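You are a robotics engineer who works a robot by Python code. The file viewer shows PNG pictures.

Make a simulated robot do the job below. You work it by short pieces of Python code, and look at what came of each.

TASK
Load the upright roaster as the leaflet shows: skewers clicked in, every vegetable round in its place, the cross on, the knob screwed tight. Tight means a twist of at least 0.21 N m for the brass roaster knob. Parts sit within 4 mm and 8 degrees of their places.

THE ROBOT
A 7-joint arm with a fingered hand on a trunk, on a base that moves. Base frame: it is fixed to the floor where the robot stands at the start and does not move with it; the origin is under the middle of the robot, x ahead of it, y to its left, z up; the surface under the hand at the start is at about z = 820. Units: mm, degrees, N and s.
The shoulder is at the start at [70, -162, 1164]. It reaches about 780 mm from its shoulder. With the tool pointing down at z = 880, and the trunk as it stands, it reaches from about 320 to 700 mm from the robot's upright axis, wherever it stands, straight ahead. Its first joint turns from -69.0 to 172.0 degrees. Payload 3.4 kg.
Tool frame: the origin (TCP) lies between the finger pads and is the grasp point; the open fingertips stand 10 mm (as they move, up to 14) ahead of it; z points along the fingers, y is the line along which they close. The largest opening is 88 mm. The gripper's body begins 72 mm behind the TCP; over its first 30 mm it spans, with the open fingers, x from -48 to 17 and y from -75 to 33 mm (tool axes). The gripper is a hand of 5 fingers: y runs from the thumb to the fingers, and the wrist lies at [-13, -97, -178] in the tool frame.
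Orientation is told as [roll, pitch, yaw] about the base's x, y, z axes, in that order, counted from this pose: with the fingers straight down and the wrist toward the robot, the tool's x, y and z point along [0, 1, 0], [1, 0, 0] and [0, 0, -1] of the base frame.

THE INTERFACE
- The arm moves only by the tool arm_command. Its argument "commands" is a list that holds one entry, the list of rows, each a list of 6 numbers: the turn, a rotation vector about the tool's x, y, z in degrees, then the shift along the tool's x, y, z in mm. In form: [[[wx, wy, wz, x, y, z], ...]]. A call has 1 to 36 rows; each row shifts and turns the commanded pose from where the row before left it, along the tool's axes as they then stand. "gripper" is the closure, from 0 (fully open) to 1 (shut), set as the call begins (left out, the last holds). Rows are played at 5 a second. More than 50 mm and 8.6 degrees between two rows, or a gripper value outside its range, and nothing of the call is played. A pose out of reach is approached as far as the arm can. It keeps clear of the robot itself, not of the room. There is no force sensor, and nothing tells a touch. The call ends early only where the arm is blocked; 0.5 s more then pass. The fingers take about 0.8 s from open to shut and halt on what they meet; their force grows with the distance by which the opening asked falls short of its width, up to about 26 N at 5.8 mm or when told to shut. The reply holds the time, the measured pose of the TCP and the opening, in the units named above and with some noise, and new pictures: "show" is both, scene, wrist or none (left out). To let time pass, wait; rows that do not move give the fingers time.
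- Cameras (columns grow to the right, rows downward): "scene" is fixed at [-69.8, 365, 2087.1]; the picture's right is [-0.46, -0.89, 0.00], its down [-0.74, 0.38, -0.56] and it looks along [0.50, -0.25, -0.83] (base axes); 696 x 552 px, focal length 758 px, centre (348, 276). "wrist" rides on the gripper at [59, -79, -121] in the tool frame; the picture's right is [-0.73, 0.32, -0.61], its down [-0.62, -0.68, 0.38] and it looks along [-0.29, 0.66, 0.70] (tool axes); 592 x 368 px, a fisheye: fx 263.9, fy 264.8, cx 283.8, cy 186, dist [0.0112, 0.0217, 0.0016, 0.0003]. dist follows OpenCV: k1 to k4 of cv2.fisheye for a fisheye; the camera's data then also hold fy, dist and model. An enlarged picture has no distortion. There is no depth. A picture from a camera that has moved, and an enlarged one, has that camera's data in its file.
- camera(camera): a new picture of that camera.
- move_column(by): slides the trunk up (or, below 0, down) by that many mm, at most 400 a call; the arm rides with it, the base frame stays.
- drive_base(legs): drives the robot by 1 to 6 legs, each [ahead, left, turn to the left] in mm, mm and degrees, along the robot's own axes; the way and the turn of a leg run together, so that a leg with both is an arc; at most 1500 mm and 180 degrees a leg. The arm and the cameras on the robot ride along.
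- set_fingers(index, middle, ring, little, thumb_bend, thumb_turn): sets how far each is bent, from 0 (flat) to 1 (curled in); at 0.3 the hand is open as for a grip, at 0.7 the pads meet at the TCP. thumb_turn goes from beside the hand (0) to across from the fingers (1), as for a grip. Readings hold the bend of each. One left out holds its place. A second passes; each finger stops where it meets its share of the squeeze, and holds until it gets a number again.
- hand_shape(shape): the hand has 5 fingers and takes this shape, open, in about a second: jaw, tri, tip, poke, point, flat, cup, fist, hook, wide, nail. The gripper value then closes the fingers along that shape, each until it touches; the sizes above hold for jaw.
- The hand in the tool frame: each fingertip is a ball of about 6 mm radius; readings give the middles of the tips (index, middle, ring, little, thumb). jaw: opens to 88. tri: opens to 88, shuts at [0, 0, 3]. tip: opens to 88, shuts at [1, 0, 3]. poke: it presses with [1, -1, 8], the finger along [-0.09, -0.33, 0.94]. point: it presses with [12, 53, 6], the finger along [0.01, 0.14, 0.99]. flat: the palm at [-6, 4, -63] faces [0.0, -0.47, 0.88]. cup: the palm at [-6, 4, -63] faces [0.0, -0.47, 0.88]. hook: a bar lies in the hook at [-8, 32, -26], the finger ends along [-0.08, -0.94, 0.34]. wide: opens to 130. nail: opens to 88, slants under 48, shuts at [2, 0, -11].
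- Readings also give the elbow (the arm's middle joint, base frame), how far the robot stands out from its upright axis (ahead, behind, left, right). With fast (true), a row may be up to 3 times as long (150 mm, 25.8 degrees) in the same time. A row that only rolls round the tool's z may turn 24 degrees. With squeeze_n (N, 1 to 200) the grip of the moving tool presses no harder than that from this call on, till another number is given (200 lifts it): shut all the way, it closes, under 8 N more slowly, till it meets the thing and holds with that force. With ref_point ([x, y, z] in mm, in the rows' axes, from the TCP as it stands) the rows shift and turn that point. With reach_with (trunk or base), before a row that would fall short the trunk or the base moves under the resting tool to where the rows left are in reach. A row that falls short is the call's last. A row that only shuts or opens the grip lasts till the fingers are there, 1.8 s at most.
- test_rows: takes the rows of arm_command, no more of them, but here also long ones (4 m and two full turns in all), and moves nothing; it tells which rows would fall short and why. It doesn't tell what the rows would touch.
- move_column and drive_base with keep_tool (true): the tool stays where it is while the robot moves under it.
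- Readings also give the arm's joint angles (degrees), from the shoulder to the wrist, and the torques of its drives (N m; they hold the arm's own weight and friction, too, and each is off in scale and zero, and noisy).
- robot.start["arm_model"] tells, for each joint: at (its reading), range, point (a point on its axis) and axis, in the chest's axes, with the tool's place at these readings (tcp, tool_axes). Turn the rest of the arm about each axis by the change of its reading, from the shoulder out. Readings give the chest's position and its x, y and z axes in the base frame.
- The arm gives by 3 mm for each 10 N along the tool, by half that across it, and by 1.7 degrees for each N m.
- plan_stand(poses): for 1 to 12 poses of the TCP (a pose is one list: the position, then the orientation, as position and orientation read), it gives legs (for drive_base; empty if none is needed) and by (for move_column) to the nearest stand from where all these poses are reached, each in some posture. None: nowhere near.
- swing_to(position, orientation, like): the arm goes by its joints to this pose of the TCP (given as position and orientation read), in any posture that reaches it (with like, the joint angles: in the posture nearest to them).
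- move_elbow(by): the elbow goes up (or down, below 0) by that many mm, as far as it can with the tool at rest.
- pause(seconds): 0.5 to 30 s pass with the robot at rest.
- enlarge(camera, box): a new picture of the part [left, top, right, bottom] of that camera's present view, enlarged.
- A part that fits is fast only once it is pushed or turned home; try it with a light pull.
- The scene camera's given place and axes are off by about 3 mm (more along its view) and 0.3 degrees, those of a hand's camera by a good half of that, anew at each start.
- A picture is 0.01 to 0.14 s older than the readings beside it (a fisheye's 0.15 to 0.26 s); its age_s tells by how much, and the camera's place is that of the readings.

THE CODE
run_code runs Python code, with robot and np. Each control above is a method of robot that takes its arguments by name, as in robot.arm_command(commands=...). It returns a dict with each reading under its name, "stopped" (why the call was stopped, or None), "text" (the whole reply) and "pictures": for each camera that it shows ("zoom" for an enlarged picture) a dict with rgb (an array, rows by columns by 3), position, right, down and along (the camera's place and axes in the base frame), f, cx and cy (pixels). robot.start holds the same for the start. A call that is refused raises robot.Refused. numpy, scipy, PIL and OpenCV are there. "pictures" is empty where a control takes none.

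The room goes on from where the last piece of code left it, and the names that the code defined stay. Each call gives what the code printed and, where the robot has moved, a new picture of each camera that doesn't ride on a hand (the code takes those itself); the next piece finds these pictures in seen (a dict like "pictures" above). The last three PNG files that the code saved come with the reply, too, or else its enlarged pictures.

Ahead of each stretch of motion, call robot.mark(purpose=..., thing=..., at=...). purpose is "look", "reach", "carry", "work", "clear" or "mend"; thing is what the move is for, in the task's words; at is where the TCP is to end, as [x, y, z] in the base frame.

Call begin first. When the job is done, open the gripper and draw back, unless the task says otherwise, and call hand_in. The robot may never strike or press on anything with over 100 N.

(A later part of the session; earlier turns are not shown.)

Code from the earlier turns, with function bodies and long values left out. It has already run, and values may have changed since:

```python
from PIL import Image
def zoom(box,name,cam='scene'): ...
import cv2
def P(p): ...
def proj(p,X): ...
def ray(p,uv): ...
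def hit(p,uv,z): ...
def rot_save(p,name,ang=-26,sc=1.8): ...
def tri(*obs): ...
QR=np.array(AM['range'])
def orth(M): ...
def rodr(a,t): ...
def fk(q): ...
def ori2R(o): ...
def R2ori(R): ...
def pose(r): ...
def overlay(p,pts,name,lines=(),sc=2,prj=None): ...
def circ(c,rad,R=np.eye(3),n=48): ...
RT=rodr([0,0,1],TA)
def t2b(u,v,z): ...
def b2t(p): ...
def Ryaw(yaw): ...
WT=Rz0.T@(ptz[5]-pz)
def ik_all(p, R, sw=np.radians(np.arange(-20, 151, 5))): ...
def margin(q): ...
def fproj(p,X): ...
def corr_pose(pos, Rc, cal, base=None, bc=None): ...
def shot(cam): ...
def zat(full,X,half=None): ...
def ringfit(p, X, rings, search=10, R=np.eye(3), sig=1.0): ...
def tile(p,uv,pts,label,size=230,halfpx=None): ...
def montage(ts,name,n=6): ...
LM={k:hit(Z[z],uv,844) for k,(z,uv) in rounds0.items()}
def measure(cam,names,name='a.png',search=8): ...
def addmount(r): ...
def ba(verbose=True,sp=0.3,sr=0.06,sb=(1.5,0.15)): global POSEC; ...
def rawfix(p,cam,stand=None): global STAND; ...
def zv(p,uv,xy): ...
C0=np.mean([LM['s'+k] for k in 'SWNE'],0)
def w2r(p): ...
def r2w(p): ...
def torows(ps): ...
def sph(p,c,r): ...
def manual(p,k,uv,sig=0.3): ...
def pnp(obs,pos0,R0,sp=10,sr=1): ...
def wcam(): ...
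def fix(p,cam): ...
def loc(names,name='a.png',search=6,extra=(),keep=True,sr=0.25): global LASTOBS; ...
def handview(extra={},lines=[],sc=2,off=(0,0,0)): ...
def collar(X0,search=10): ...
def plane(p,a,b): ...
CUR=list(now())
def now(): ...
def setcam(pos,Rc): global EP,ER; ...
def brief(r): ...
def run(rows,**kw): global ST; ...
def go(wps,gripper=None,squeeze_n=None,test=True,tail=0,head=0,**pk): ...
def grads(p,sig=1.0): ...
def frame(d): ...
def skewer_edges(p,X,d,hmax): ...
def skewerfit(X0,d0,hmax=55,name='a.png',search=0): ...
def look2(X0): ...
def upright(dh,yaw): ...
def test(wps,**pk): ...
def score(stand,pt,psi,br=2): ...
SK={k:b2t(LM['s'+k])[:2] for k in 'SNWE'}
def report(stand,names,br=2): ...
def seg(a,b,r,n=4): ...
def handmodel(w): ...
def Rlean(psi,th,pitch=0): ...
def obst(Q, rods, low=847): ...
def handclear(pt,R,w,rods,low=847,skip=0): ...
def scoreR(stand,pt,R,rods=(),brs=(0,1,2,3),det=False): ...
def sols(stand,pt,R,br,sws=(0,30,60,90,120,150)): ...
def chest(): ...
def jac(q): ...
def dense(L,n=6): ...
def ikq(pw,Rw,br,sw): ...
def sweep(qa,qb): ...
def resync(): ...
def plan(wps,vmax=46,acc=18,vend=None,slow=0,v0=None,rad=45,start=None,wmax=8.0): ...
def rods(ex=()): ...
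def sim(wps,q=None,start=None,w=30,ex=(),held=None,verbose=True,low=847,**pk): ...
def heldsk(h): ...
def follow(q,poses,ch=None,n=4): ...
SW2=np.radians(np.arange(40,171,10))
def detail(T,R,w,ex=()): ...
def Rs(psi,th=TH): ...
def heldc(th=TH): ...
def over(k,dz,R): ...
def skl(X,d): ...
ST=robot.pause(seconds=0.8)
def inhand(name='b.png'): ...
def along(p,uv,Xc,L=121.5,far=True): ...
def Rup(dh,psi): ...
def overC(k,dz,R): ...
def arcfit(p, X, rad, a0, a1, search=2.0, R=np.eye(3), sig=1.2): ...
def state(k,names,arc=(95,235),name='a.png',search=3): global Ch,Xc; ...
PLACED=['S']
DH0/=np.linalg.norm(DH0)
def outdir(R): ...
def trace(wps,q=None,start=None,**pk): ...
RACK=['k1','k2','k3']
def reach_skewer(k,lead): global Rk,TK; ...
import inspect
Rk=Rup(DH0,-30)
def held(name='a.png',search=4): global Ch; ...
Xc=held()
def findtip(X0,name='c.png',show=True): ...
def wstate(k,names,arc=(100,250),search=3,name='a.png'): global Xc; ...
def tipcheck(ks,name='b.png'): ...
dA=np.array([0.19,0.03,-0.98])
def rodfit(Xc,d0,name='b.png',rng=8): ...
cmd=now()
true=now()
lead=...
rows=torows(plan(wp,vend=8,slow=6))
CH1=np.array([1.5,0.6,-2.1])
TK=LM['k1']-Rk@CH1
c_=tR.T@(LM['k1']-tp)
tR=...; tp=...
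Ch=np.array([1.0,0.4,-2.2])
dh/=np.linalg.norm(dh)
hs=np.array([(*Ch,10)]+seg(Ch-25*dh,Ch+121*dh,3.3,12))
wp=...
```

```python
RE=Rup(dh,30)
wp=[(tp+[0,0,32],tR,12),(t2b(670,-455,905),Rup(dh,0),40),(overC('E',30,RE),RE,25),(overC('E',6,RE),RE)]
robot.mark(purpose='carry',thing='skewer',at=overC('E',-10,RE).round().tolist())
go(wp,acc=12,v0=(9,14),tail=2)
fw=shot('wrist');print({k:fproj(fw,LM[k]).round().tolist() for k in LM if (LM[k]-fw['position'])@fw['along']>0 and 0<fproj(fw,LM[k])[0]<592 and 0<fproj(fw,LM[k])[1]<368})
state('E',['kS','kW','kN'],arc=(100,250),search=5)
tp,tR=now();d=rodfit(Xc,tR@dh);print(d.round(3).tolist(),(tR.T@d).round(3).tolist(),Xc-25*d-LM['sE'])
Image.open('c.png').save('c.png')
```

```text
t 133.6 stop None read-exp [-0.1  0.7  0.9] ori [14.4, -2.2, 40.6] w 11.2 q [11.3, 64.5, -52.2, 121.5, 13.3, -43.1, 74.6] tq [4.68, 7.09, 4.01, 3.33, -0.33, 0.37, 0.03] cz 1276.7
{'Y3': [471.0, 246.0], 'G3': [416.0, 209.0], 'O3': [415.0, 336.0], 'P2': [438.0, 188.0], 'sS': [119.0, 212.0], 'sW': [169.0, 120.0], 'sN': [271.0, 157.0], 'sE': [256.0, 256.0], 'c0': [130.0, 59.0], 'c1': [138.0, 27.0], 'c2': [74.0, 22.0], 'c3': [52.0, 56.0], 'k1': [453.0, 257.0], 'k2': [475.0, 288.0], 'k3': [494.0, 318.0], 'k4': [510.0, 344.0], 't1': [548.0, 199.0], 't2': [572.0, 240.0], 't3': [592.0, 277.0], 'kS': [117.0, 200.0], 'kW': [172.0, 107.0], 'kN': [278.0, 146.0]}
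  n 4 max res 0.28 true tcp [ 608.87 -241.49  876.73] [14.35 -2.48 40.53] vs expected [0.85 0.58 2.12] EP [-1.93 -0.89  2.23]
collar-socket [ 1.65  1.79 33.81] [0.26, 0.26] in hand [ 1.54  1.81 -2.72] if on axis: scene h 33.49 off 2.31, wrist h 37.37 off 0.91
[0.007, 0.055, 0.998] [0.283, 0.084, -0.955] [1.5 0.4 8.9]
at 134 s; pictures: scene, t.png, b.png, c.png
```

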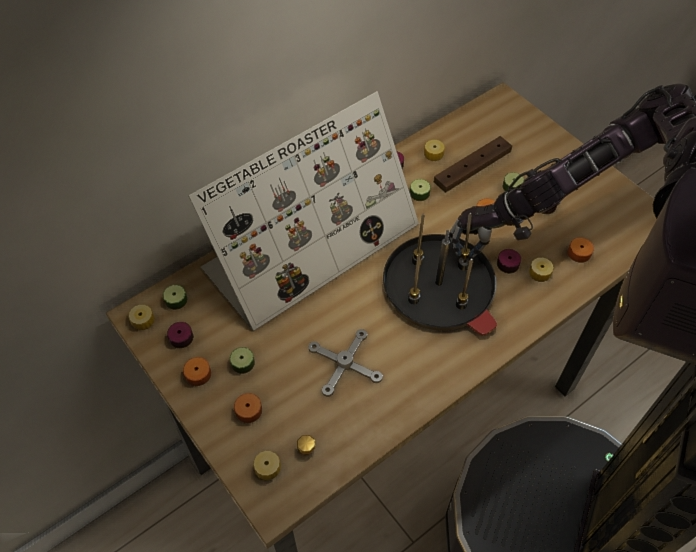

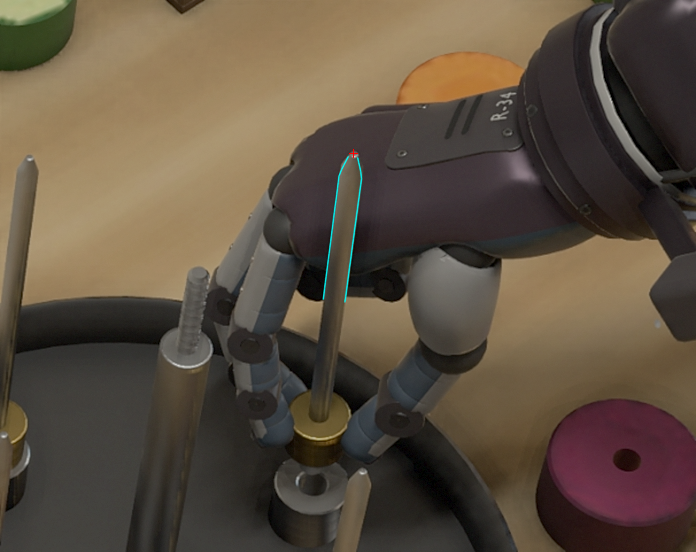

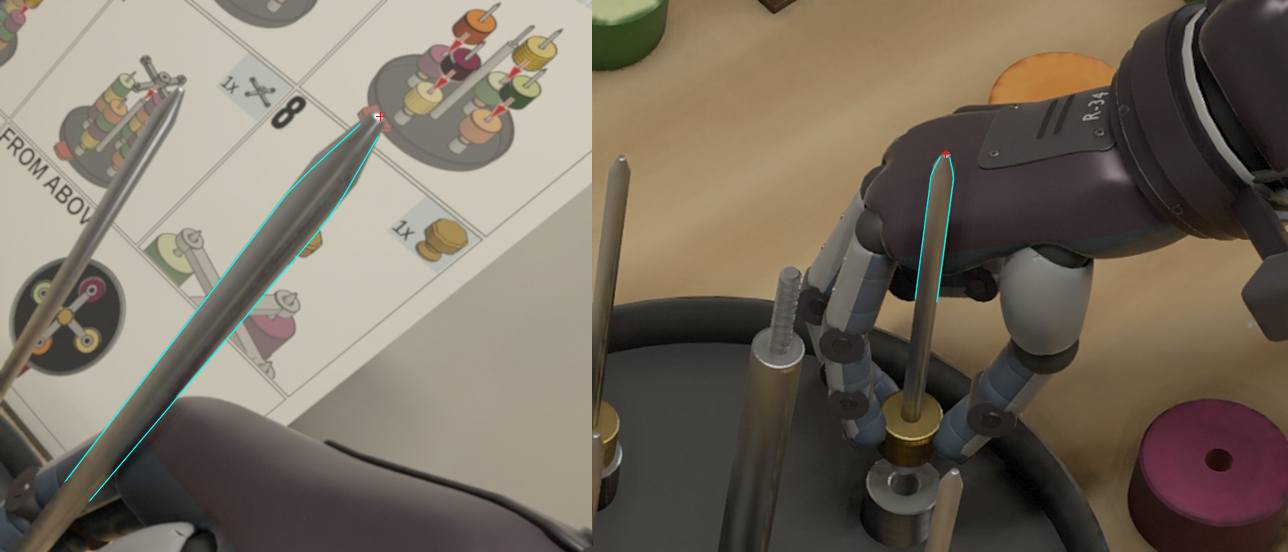

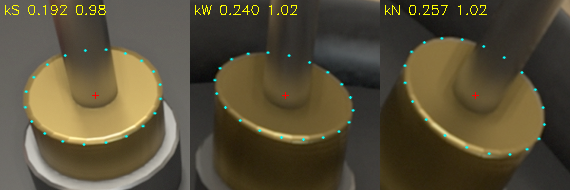

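```python
Ch=tR.T@(Xc-tp);dh=tR.T@d;RE=Rup(dh,30)
go([(overC('E',3,RE),RE,2),(overC('E',-4,RE),RE)],acc=5,tail=1)
cmd=now()
state('E',['kS','kW','kN'],arc=(120,240),search=3);tipcheck('EN')
```

```text
t 135.2 stop None read-exp [-0.5  0.6  0.2] ori [16.6, -4.6, 40.8] w 11.4 q [6.7, 63.7, -50.4, 118.9, 7.3, -37.1, 77.9] tq [5.18, 8.15, 3.9, 3.68, -0.18, 0.37, -0.01] cz 1276.7
  n 4 max res 0.11 true tcp [ 606.24 -243.5   863.5 ] [16.51 -4.75 40.67] vs expected [-1.01 -0.38 -0.32] EP [-2.46 -1.9   1.7 ]
collar-socket [-0.34 -0.59 20.12] [0.1, 0.1] in hand [ 0.81  2.13 -2.32] if on axis: scene h 20.15 off 0.71, wrist h 19.51 off 0.42
at 135 s; pictures: scene, c.png, a.png, b.png
```

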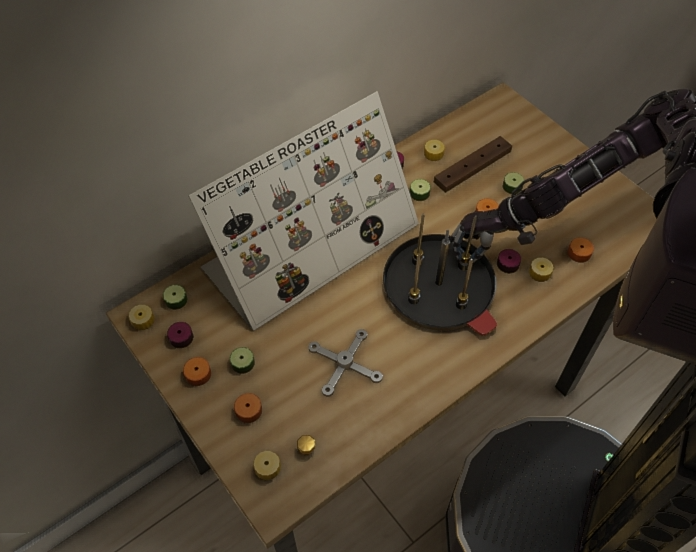

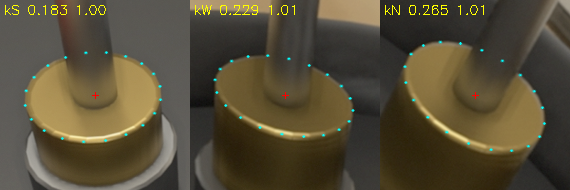

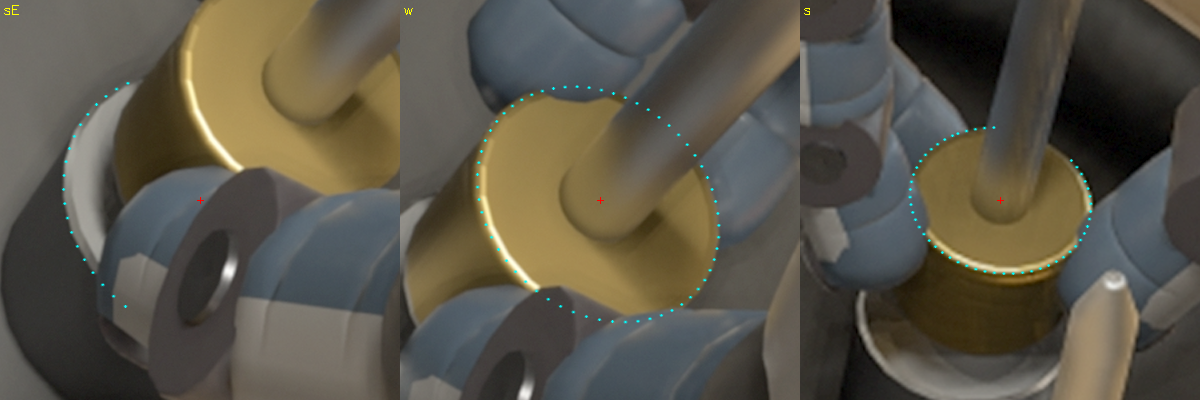

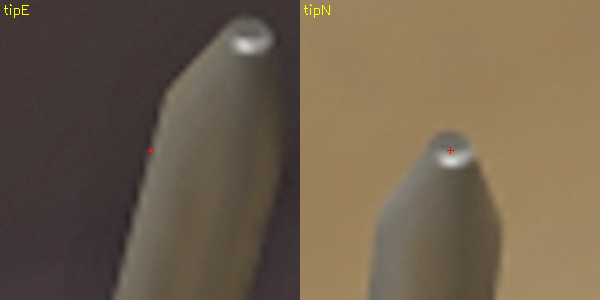

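```python
tp,tR=now();Ch=tR.T@(Xc-tp)
robot.mark(purpose='work',thing='skewer',at=overC('E',-10.3,RE).round().tolist())
go([(overC('E',-14.6,RE),RE)],acc=4,tail=1)
cmd=now()
state('E',['kS','kW','kN'],arc=(130,230),search=4);tipcheck('EN')
true=now();CUR[0],CUR[1]=cmd;print('give',true[0]-cmd[0])
```

```text
t 136.5 stop None read-exp [ 0.5 -0.6  2. ] ori [16.8, -4.8, 40.8] w 13.1 q [6.2, 62.8, -50.3, 117.1, 6.4, -35.5, 77.9] tq [2.27, 8.25, 2.29, 1.28, -0.07, -0.43, -0.11] cz 1277.6
  n 4 max res 0.15 true tcp [ 606.64 -243.36  856.72] [16.63 -4.93 40.69] vs expected [ 0.05 -0.46  2.94] EP [-2.86 -1.76  2.62]
collar-socket [-0.   -0.1  14.82] [0.08, 0.08] in hand [ 1.52  2.46 -3.63] if on axis: scene h 14.79 off 0.11, wrist h 14.88 off 0.13
give [ 0.1 -0.5  2.9]
at 137 s; pictures: scene, c.png, a.png, b.png
```

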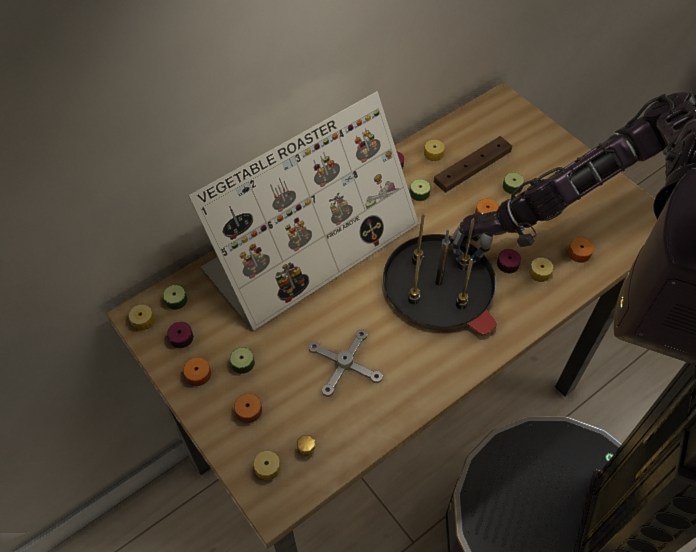

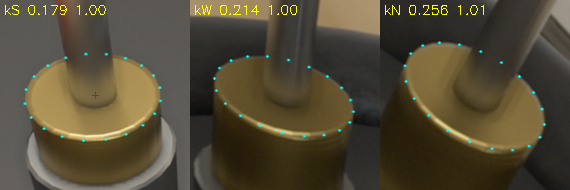

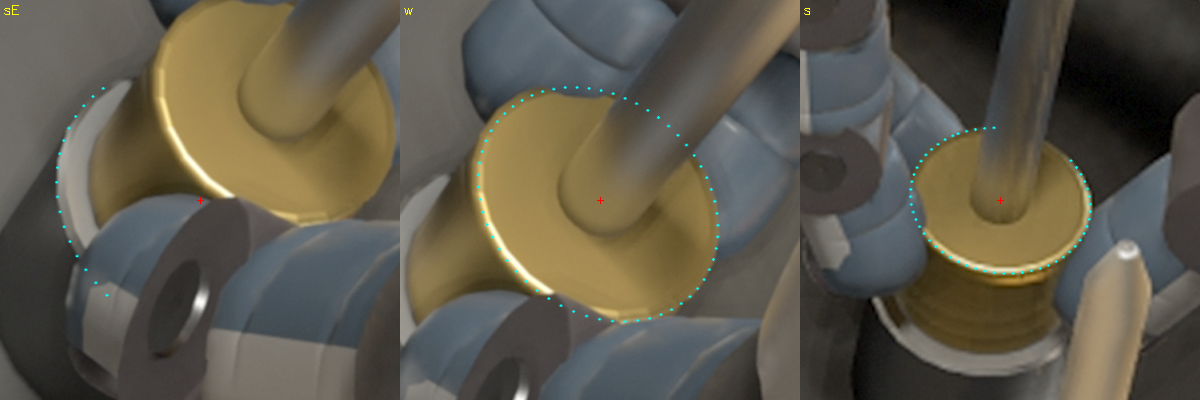

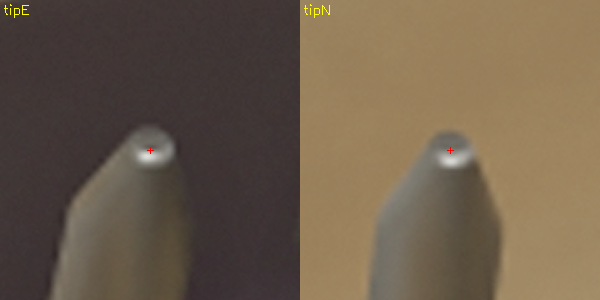

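```python
Ch=np.array([1.0,2.2,-2.5])
tp,tR=now();go([(tp+[0,0,6.5],tR)],acc=4,tail=1)
cmd=now()
state('E',['kS','kW','kN'],arc=(130,230),search=4);tipcheck('EN','a.png')
true=now();CUR[0],CUR[1]=cmd;print('give',true[0]-cmd[0])
z=robot.enlarge(camera='scene',box=[285,100,400,195])['pictures']['zoom']['rgb'];Image.fromarray(z).resize((z.shape[1]*2,z.shape[0]*2),Image.BICUBIC).save('b.png')
z=robot.enlarge(camera='scene',box=[215,190,335,290])['pictures']['zoom']['rgb'];Image.fromarray(z).resize((z.shape[1]*2,z.shape[0]*2),Image.BICUBIC).save('c.png')
```

```text
t 137.3 stop None read-exp [-0.5  0.2 -1.8] ori [16.6, -4.6, 40.8] w 12.6 q [6.5, 63.0, -50.4, 117.8, 7.0, -36.5, 77.6] tq [6.73, 7.37, 5.44, 4.3, -0.5, 0.66, 0.04] cz 1277.4
  n 4 max res 0.11 true tcp [ 606.93 -243.44  857.87] [16.57 -4.67 40.7 ] vs expected [ 0.35 -0.53 -2.41] EP [-2.07 -2.54  1.97]
collar-socket [ 0.19 -0.14 14.67] [0.14, 0.14] in hand [ 1.23  2.28 -2.38] if on axis: scene h 14.78 off 0.04, wrist h 15.03 off 0.28
give [ 0.3 -0.5 -2.4]
at 137 s; pictures: scene, a.png, b.png, c.png
```

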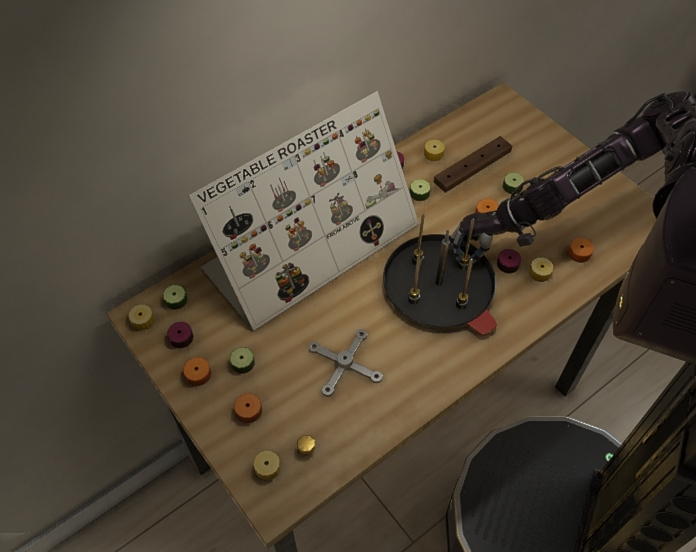

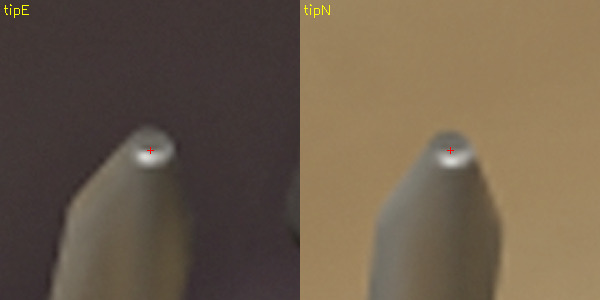

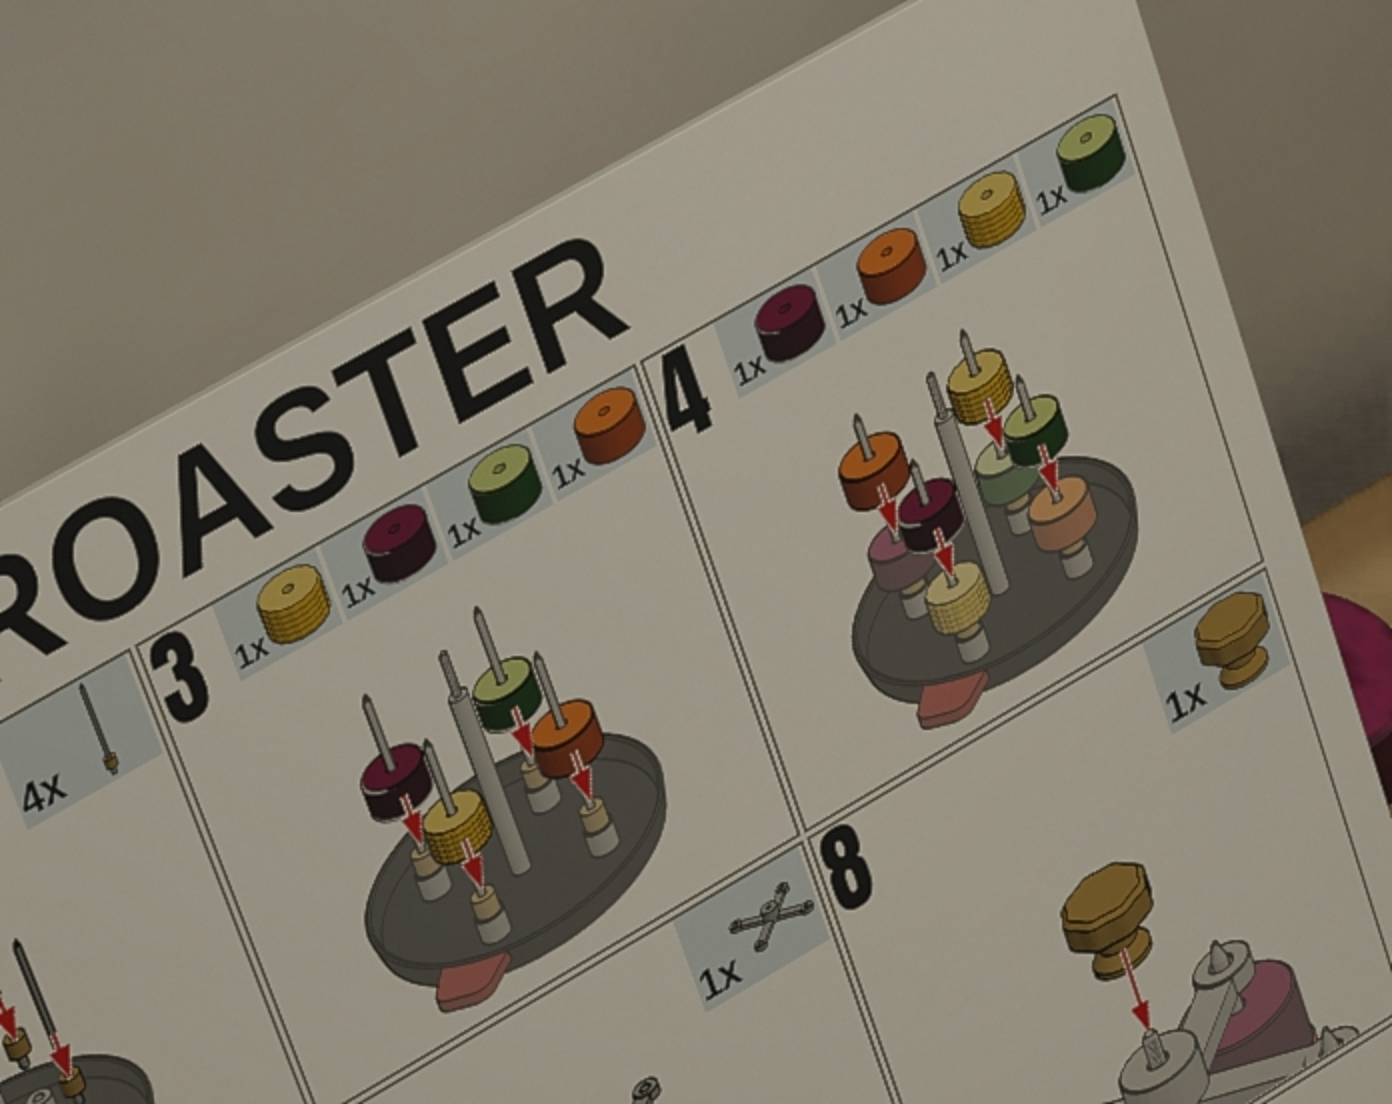

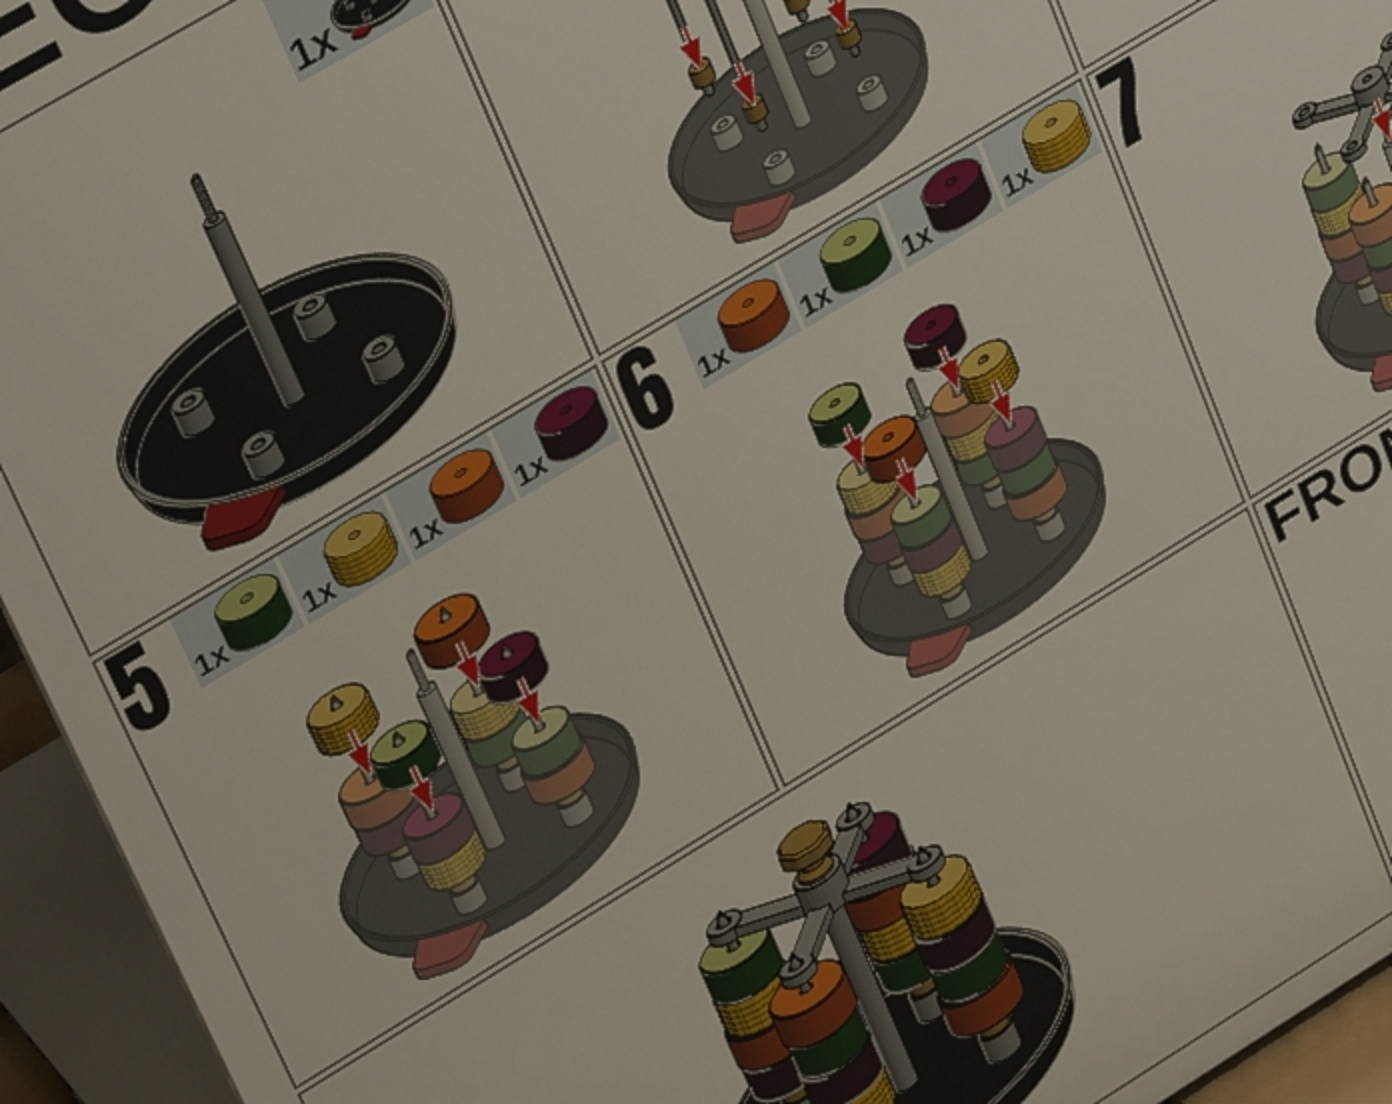

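```python
PLACED.append('E');LM['kE']=LM['sE']+[0,0,14.76]
c,Rc=chest();print(b2t(c),np.degrees(np.arctan2(Rc[1,0],Rc[0,0]))-10.4,ST['trunk travel left (down, up)'],QR.tolist(),WT)
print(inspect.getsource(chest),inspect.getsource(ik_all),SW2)
PS=list(range(-90,181,15))
def tab(stand,items,brs=(0,)):
    print('stand',stand);print('      '+''.join('%4d'%p for p in PS))
    for n,pts in items:
        row=[]
        for ps in PS:
            R=RT.T@Rs(ps,0);s=min(scoreR(stand,p,R,rods(),brs) for p in pts)
            hc=min(handclear(np.array(p),R,66 if len(n)==2 else 56,rods(n if len(n)==1 else ()),800,18) for p in pts)
            row.append('   .' if s<0 else ('   x' if hc<8 else '%4d'%s))
        print('%5s '%n+''.join(row))
pk=lambda k:(k,[(*b2t(LM[k])[:2],837.5),(*b2t(LM[k])[:2],890)])
pl=lambda k:(k,[(*SK[k],932),(*SK[k],1010)])
u,v,_=b2t(c)
for zc in (1277,1200):
    tab((u,v,30,zc),[pk(k) for k in ('P2','Y3','G3','O3','G4','P3','P4','Y4','O4')]+[pl(k) for k in 'SWNE'])
```

```text
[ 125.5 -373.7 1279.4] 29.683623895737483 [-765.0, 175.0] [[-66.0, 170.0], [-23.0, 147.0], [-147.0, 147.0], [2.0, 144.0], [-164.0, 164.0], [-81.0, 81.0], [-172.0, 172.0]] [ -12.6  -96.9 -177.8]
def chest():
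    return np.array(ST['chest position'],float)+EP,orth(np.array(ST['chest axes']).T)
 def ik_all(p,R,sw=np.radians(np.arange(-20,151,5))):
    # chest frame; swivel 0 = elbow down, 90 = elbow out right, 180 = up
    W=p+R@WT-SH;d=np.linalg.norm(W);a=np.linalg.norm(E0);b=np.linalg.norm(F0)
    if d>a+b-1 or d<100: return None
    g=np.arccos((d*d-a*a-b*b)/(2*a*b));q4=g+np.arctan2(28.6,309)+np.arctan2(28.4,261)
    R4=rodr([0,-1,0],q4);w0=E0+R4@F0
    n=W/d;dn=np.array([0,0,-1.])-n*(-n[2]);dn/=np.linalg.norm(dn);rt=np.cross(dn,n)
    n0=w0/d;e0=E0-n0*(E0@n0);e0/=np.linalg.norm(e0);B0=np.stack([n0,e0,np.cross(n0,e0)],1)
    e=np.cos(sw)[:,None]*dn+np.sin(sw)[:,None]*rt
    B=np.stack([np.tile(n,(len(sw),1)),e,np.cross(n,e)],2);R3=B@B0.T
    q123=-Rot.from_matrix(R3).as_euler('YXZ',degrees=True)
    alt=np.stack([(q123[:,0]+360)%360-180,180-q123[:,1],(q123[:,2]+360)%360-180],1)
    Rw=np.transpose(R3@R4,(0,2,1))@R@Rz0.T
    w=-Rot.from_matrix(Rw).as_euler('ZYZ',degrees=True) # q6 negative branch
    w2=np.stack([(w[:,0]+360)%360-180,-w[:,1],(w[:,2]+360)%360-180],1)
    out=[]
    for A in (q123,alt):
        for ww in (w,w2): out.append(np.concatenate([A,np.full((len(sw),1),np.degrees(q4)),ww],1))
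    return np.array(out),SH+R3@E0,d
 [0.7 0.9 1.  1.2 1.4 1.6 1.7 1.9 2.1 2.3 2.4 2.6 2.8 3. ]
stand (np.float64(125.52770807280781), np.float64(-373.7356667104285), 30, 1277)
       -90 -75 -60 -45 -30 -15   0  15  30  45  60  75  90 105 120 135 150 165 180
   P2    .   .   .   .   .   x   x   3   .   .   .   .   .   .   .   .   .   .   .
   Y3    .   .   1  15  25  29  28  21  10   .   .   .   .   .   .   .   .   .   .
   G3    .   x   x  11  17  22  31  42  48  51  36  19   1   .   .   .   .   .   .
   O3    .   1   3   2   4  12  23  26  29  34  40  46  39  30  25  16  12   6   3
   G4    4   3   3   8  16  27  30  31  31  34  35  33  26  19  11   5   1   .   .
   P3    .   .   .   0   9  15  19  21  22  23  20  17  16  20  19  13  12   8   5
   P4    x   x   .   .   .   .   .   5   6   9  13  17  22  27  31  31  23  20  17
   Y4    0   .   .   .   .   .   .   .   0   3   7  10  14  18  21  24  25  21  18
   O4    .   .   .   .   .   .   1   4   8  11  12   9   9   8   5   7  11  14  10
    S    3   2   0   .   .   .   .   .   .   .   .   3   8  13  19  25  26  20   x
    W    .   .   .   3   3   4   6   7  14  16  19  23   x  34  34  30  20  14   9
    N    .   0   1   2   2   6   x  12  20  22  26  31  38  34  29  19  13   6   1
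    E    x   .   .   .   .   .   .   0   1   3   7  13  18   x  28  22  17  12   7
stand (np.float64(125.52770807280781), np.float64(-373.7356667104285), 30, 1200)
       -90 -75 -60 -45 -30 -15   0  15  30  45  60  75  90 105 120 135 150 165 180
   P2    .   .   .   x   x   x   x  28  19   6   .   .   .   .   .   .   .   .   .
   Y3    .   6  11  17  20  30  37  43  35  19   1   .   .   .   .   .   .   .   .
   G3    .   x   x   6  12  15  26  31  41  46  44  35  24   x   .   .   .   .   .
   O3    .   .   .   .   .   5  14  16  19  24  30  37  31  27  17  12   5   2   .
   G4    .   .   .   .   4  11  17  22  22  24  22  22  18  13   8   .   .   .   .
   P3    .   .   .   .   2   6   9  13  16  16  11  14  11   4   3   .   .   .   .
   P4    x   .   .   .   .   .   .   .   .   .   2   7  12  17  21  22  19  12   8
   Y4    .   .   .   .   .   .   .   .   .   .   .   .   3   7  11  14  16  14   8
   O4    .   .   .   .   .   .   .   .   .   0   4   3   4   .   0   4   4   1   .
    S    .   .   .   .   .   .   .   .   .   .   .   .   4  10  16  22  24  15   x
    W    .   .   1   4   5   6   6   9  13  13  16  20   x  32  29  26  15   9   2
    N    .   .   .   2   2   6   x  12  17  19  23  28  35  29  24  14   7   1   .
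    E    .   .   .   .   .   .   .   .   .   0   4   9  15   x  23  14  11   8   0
at 137 s; pictures: none, as the robot has not moved
```

```python
import time,itertools
PS2=list(range(-90,151,20));R_={ps:RT.T@Rs(ps,0) for ps in PS2}
items=[pk(k) for k in ('Y1','G1','P1','O1','G2','O2','Y2')]+[(k,[(*SK[k],940),(*SK[k],1010)]) for k in 'SWNE']+[('cr',[(519.4,-23.1,840)]),('kn',[(427.5,131.3,845)])]
okh={(n,ps):min(handclear(np.array(p),R_[ps],66 if len(n)==2 else 56,rods(n if len(n)==1 else ()),800,18) for p in pts)>8 for n,pts in items for ps in PS2}
t0=time.time();res=[]
for u_,v_,h_,zc in itertools.product((80,140),(-50,30,110,190),(0,20,40),(1200,1280)):
    sc=[]
    for n,pts in items:
        sc.append(max((min(scoreR((u_,v_,h_,zc),p,R_[ps],(),(0,)) for p in pts[-1:] ),ps) for ps in PS2 if okh[n,ps]))
        if sc[-1][0]<5: break
    else: res.append((min(s[0] for s in sc),(u_,v_,h_,zc),[(int(a),b) for a,b in sc]))
print(time.time()-t0,[n for n,_ in items])
for r in sorted(res,key=lambda r:-r[0])[:10]: print(round(r[0]),r[1],r[2])
```

```text
1.3689708709716797 ['Y1', 'G1', 'P1', 'O1', 'G2', 'O2', 'Y2', 'S', 'W', 'N', 'E', 'cr', 'kn']
10 (140, 190, 20, 1280) [(17, 10), (27, 10), (51, 50), (51, 70), (47, 70), (38, 110), (28, 150), (10, -10), (12, -10), (20, -10), (14, -10), (40, 90), (31, 150)]
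9 (140, 190, 40, 1280) [(44, 10), (48, 10), (60, 50), (45, 90), (45, 90), (34, 130), (21, 150), (8, -30), (10, -10), (12, -30), (9, -30), (22, 30), (24, 150)]
8 (80, 190, 40, 1280) [(7, 10), (14, -10), (53, 30), (53, 50), (50, 70), (40, 90), (29, 150), (9, -30), (11, -10), (15, -10), (12, -30), (25, 30), (33, 150)]
8 (140, 110, 40, 1280) [(35, 10), (44, 10), (52, 50), (47, 70), (46, 90), (39, 130), (27, 150), (8, -10), (7, 10), (11, -10), (9, -30), (29, 150), (26, 150)]
5 (140, 30, 40, 1280) [(10, 10), (33, 10), (51, 50), (52, 70), (48, 90), (39, 110), (36, 150), (5, 10), (5, 50), (11, -90), (8, -10), (39, 130), (31, 150)]
at 137 s; pictures: none, as the robot has not moved
```

```python
res=[]
for u_,v_,h_,zc in itertools.product((60,100,140),(30,90,150,210,270),(-10,5,20,35,50),(1280,1320,1360)):
    sc=[]
    for n,pts in items:
        sc.append(max((min(scoreR((u_,v_,h_,zc),p,R_[ps],(),(0,)) for p in (pts[:1] if len(n)==2 else pts)),ps) for ps in PS2 if okh[n,ps]))
        if sc[-1][0]<8: break
    else: res.append((min(s[0] for s in sc),(u_,v_,h_,zc),[(int(a),b) for a,b in sc]))
for r in sorted(res,key=lambda r:-r[0])[:10]: print(round(r[0]),r[1],r[2])
b_=sorted(res,key=lambda r:-r[0])[0][1]
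tab(b_,items+[('post',[(554.3,-281.3,1005)])])
print(scoreR(b_,(*SK['S'],1010),R_[-10],(),(0,),True),scoreR(b_,(*SK['S'],1010),R_[50],(),(0,),True))
for st in ((125,-373,30,1277),(50,0,0,1300),(50,-100,20,1350),(100,-150,0,1350),(60,-100,0,1350)): tab(st,[('post',[(554.3,-281.3,1005)]),items[-2],items[-1]])
```

```text
13 (140, 270, 35, 1320) [(16, -10), (17, -10), (55, 30), (57, 50), (51, 50), (45, 90), (38, 150), (12, -30), (15, -30), (18, -30), (19, -50), (26, 10), (36, 150)]
12 (140, 150, 50, 1320) [(20, 10), (27, -10), (60, 30), (59, 70), (46, 50), (47, 110), (37, 150), (11, -30), (12, -10), (12, -30), (13, -30), (21, -30), (31, 150)]
11 (140, 210, 50, 1320) [(26, -10), (30, -10), (65, 30), (52, 50), (37, 30), (38, 70), (35, 150), (11, -30), (11, -30), (15, -30), (14, -50), (22, 30), (32, 150)]
11 (140, 210, 35, 1320) [(10, 10), (16, -10), (56, 30), (60, 70), (54, 70), (46, 110), (37, 150), (12, -30), (15, -10), (18, -10), (15, -30), (28, 10), (34, 150)]
10 (140, 270, 20, 1280) [(10, 10), (14, -10), (56, 30), (55, 50), (51, 50), (44, 90), (32, 130), (12, -30), (12, -30), (23, -10), (19, -30), (32, 90), (31, 150)]
9 (140, 210, 35, 1280) [(27, 10), (33, -10), (58, 50), (56, 70), (51, 70), (44, 110), (31, 150), (9, -30), (10, -10), (14, -10), (11, -50), (24, 150), (26, 150)]
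9 (140, 90, 50, 1320) [(9, 10), (21, 10), (54, 30), (61, 70), (52, 70), (48, 110), (41, 150), (12, -10), (11, 10), (13, -10), (11, -30), (35, 150), (32, 150)]
9 (140, 270, 35, 1280) [(33, -10), (34, -10), (61, 30), (54, 70), (47, 50), (40, 90), (31, 150), (9, -50), (11, -30), (14, -30), (14, -30), (24, -10), (28, 150)]
9 (140, 270, 50, 1320) [(30, -10), (27, -10), (61, 30), (48, 30), (31, 10), (31, 30), (37, 150), (14, -50), (12, -30), (16, -50), (8, -70), (21, 10), (16, 150)]
8 (140, 150, 35, 1280) [(17, 10), (28, 10), (57, 50), (57, 70), (48, 70), (43, 110), (35, 150), (9, -10), (8, 10), (12, -10), (11, -30), (33, 130), (26, 150)]
stand (140, 270, 35, 1320)
       -90 -75 -60 -45 -30 -15   0  15  30  45  60  75  90 105 120 135 150 165 180
   Y1    .   .   .   .   8  15  16  13   4   .   .   .   .   .   .   .   .   .   .
   G1    .   .   .   3  12  17  16  10   .   .   .   .   .   .   .   .   .   .   .
   P1    6  10  14  15  21  29  37  49  55  42  26   x   .   .   .   .   .   .   .
   O1    1   5   7   9   9  15  25  37  40  45  51  49  37  30  20  11   3   .   .
   G2    .   4   5   8  12  20  31  34  38  43  35  41  35  26  20  14  10   8   5
   O2    3   0   .   .   .   3  14  18  20  24  28  33  34  41  38  29  22  18  16
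   Y2    0   .   .   .   .   .   5   6   7   9  12  15  18  21  24  26  28  29  25
    S    0   6  10  12  12  10   9   3   .   .   .   .   .   .   .   .   .   .   .
    W    .   0   6  10  15  14  14   9   7   1   .   .   .   .   .   .   .   .   .
    N    3   8  14  19  18  18   4   .   .   .   .   .   .   .   .   .   .   .   .
    E    8  13  16  20  10   .   .   .   .   .   .   .   .   .   .   .   .   .   .
   cr    3   5   9  19  25  25  25  26  23  22  19  17  17  17  20  19  14  10   9
   kn    .   .   .   .  15  14  14  18  20  20  25  28  30  25  31  36  36  32  27
 post    1   6  11  15  15  14  13   8   0   .   .   .   .   .   .   .   .   .   .
(10, 0, array([-56.,  28.,  88.,  76.,  78., -66., -36.])) (-99, None, None)
stand (125, -373, 30, 1277)
       -90 -75 -60 -45 -30 -15   0  15  30  45  60  75  90 105 120 135 150 165 180
 post    .   .   .   0   2   1   4   5   7   9  12  16  22  28  32  27  20  16   8
   cr    .   .   .   .   .   2   7  13  20  26  31  32  32  29  13   .   .   .   .
   kn    .   .   .   .   .   .   .   .   .   .   .   .   .   .   .   .   .   .   .
stand (50, 0, 0, 1300)
       -90 -75 -60 -45 -30 -15   0  15  30  45  60  75  90 105 120 135 150 165 180
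 post    1   5   4  12  15  25  32  39  45  41  33  26  14   6   .   .   .   .   .
   cr    3   5   5   6  10  12  20  28  38  48  51  49  42  33  22   8   .   .   .
   kn    .   .   .   .   .   2   7  13  20  30  36  37  35  33  28  22  14   5   .
stand (50, -100, 20, 1350)
       -90 -75 -60 -45 -30 -15   0  15  30  45  60  75  90 105 120 135 150 165 180
 post    1   2   .   2   9  15  24  27  31  37  44  41  31  21  15   9   3   0   .
   cr    3   5   5   7  10  12  16  24  35  46  56  58  51  38  23   8   .   .   .
   kn    .   .   .   .   3   7  11  13  21  30  37  38  37  34  29  12   .   .   .
stand (100, -150, 0, 1350)
       -90 -75 -60 -45 -30 -15   0  15  30  45  60  75  90 105 120 135 150 165 180
 post    0   1   3   5   5  11  17  24  27  32  38  43  34  30  21  13   9   3   2
   cr    .   .   .   .   4   9  14  21  29  31  32  31  28  19   3   .   .   .   .
   kn    .   .   .   .   .   .   .   .   2   5   7   7   5   .   .   .   .   .   .
stand (60, -100, 0, 1350)
       -90 -75 -60 -45 -30 -15   0  15  30  45  60  75  90 105 120 135 150 165 180
 post    1   3   7   6  12  16  28  34  38  44  45  36  30  19  11   3   .   .   .
   cr    .   .   0   5  10  15  20  28  35  37  36  35  24   8   .   .   .   .   .
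   kn    .   .   .   .   .   .   1   7  11  14  16  15  13   8   .   .   .   .   .
at 137 s; pictures: none, as the robot has not moved
```

```python
fs=shot('scene');DIA={};ts=[]
ROUNDS=['Y1','G1','P1','O1','G2','O2','Y2','P2','Y3','G3','O3','G4','P3','P4','Y4','O4']
for k in ROUNDS:
    p=zat(fs,LM[k],16);gx,gy=grads(p,1.2);best=[]
    for r in np.arange(19,26,0.1):
        uv=proj(p,circ(LM[k],r,np.eye(3),121))[:-1];t=np.roll(uv,-1,0)-np.roll(uv,1,0);t/=np.linalg.norm(t,axis=1)[:,None];U=uv[None].astype(np.float32)
        best.append(((np.linalg.norm(cv2.remap(gx,U[...,0],U[...,1],1)[0]*t[:,1,None]-cv2.remap(gy,U[...,0],U[...,1],1)[0]*t[:,0,None],axis=-1)**0.6).mean(),r))
    r=max(best)[1];DIA[k]=round(2*r,1);ts.append(tile(p,proj(p,LM[k]),proj(p,circ(LM[k],r,np.eye(3),121)),'%s %.1f'%(k,2*r),230))
montage(ts,'a.png',6);print(DIA)
p=zat(fs,np.r_[C0[:2],840],75);overlay(p,{},'b.png',[circ(np.r_[C0[:2],843],113,np.eye(3),121),[t2b(u,v,841.6) for u,v in ((728,-450),(764,-450),(764,-652),(728,-652),(728,-450))]],sc=2)
print(b2t(LM['k1']),b2t(LM['k4']),C0)
```

```text
{'Y1': np.float64(43.2), 'G1': np.float64(41.8), 'P1': np.float64(44.4), 'O1': np.float64(46.4), 'G2': np.float64(42.6), 'O2': np.float64(46.0), 'Y2': np.float64(43.2), 'P2': np.float64(44.2), 'Y3': np.float64(43.2), 'G3': np.float64(41.8), 'O3': np.float64(46.4), 'G4': np.float64(41.8), 'P3': np.float64(38.2), 'P4': np.float64(44.2), 'Y4': np.float64(43.2), 'O4': np.float64(46.0)}
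[ 745.1 -476.6  856.1] [ 745.3 -626.8  856.1] [ 596.  -176.6  846. ]
at 137 s; pictures: a.png, b.png
```

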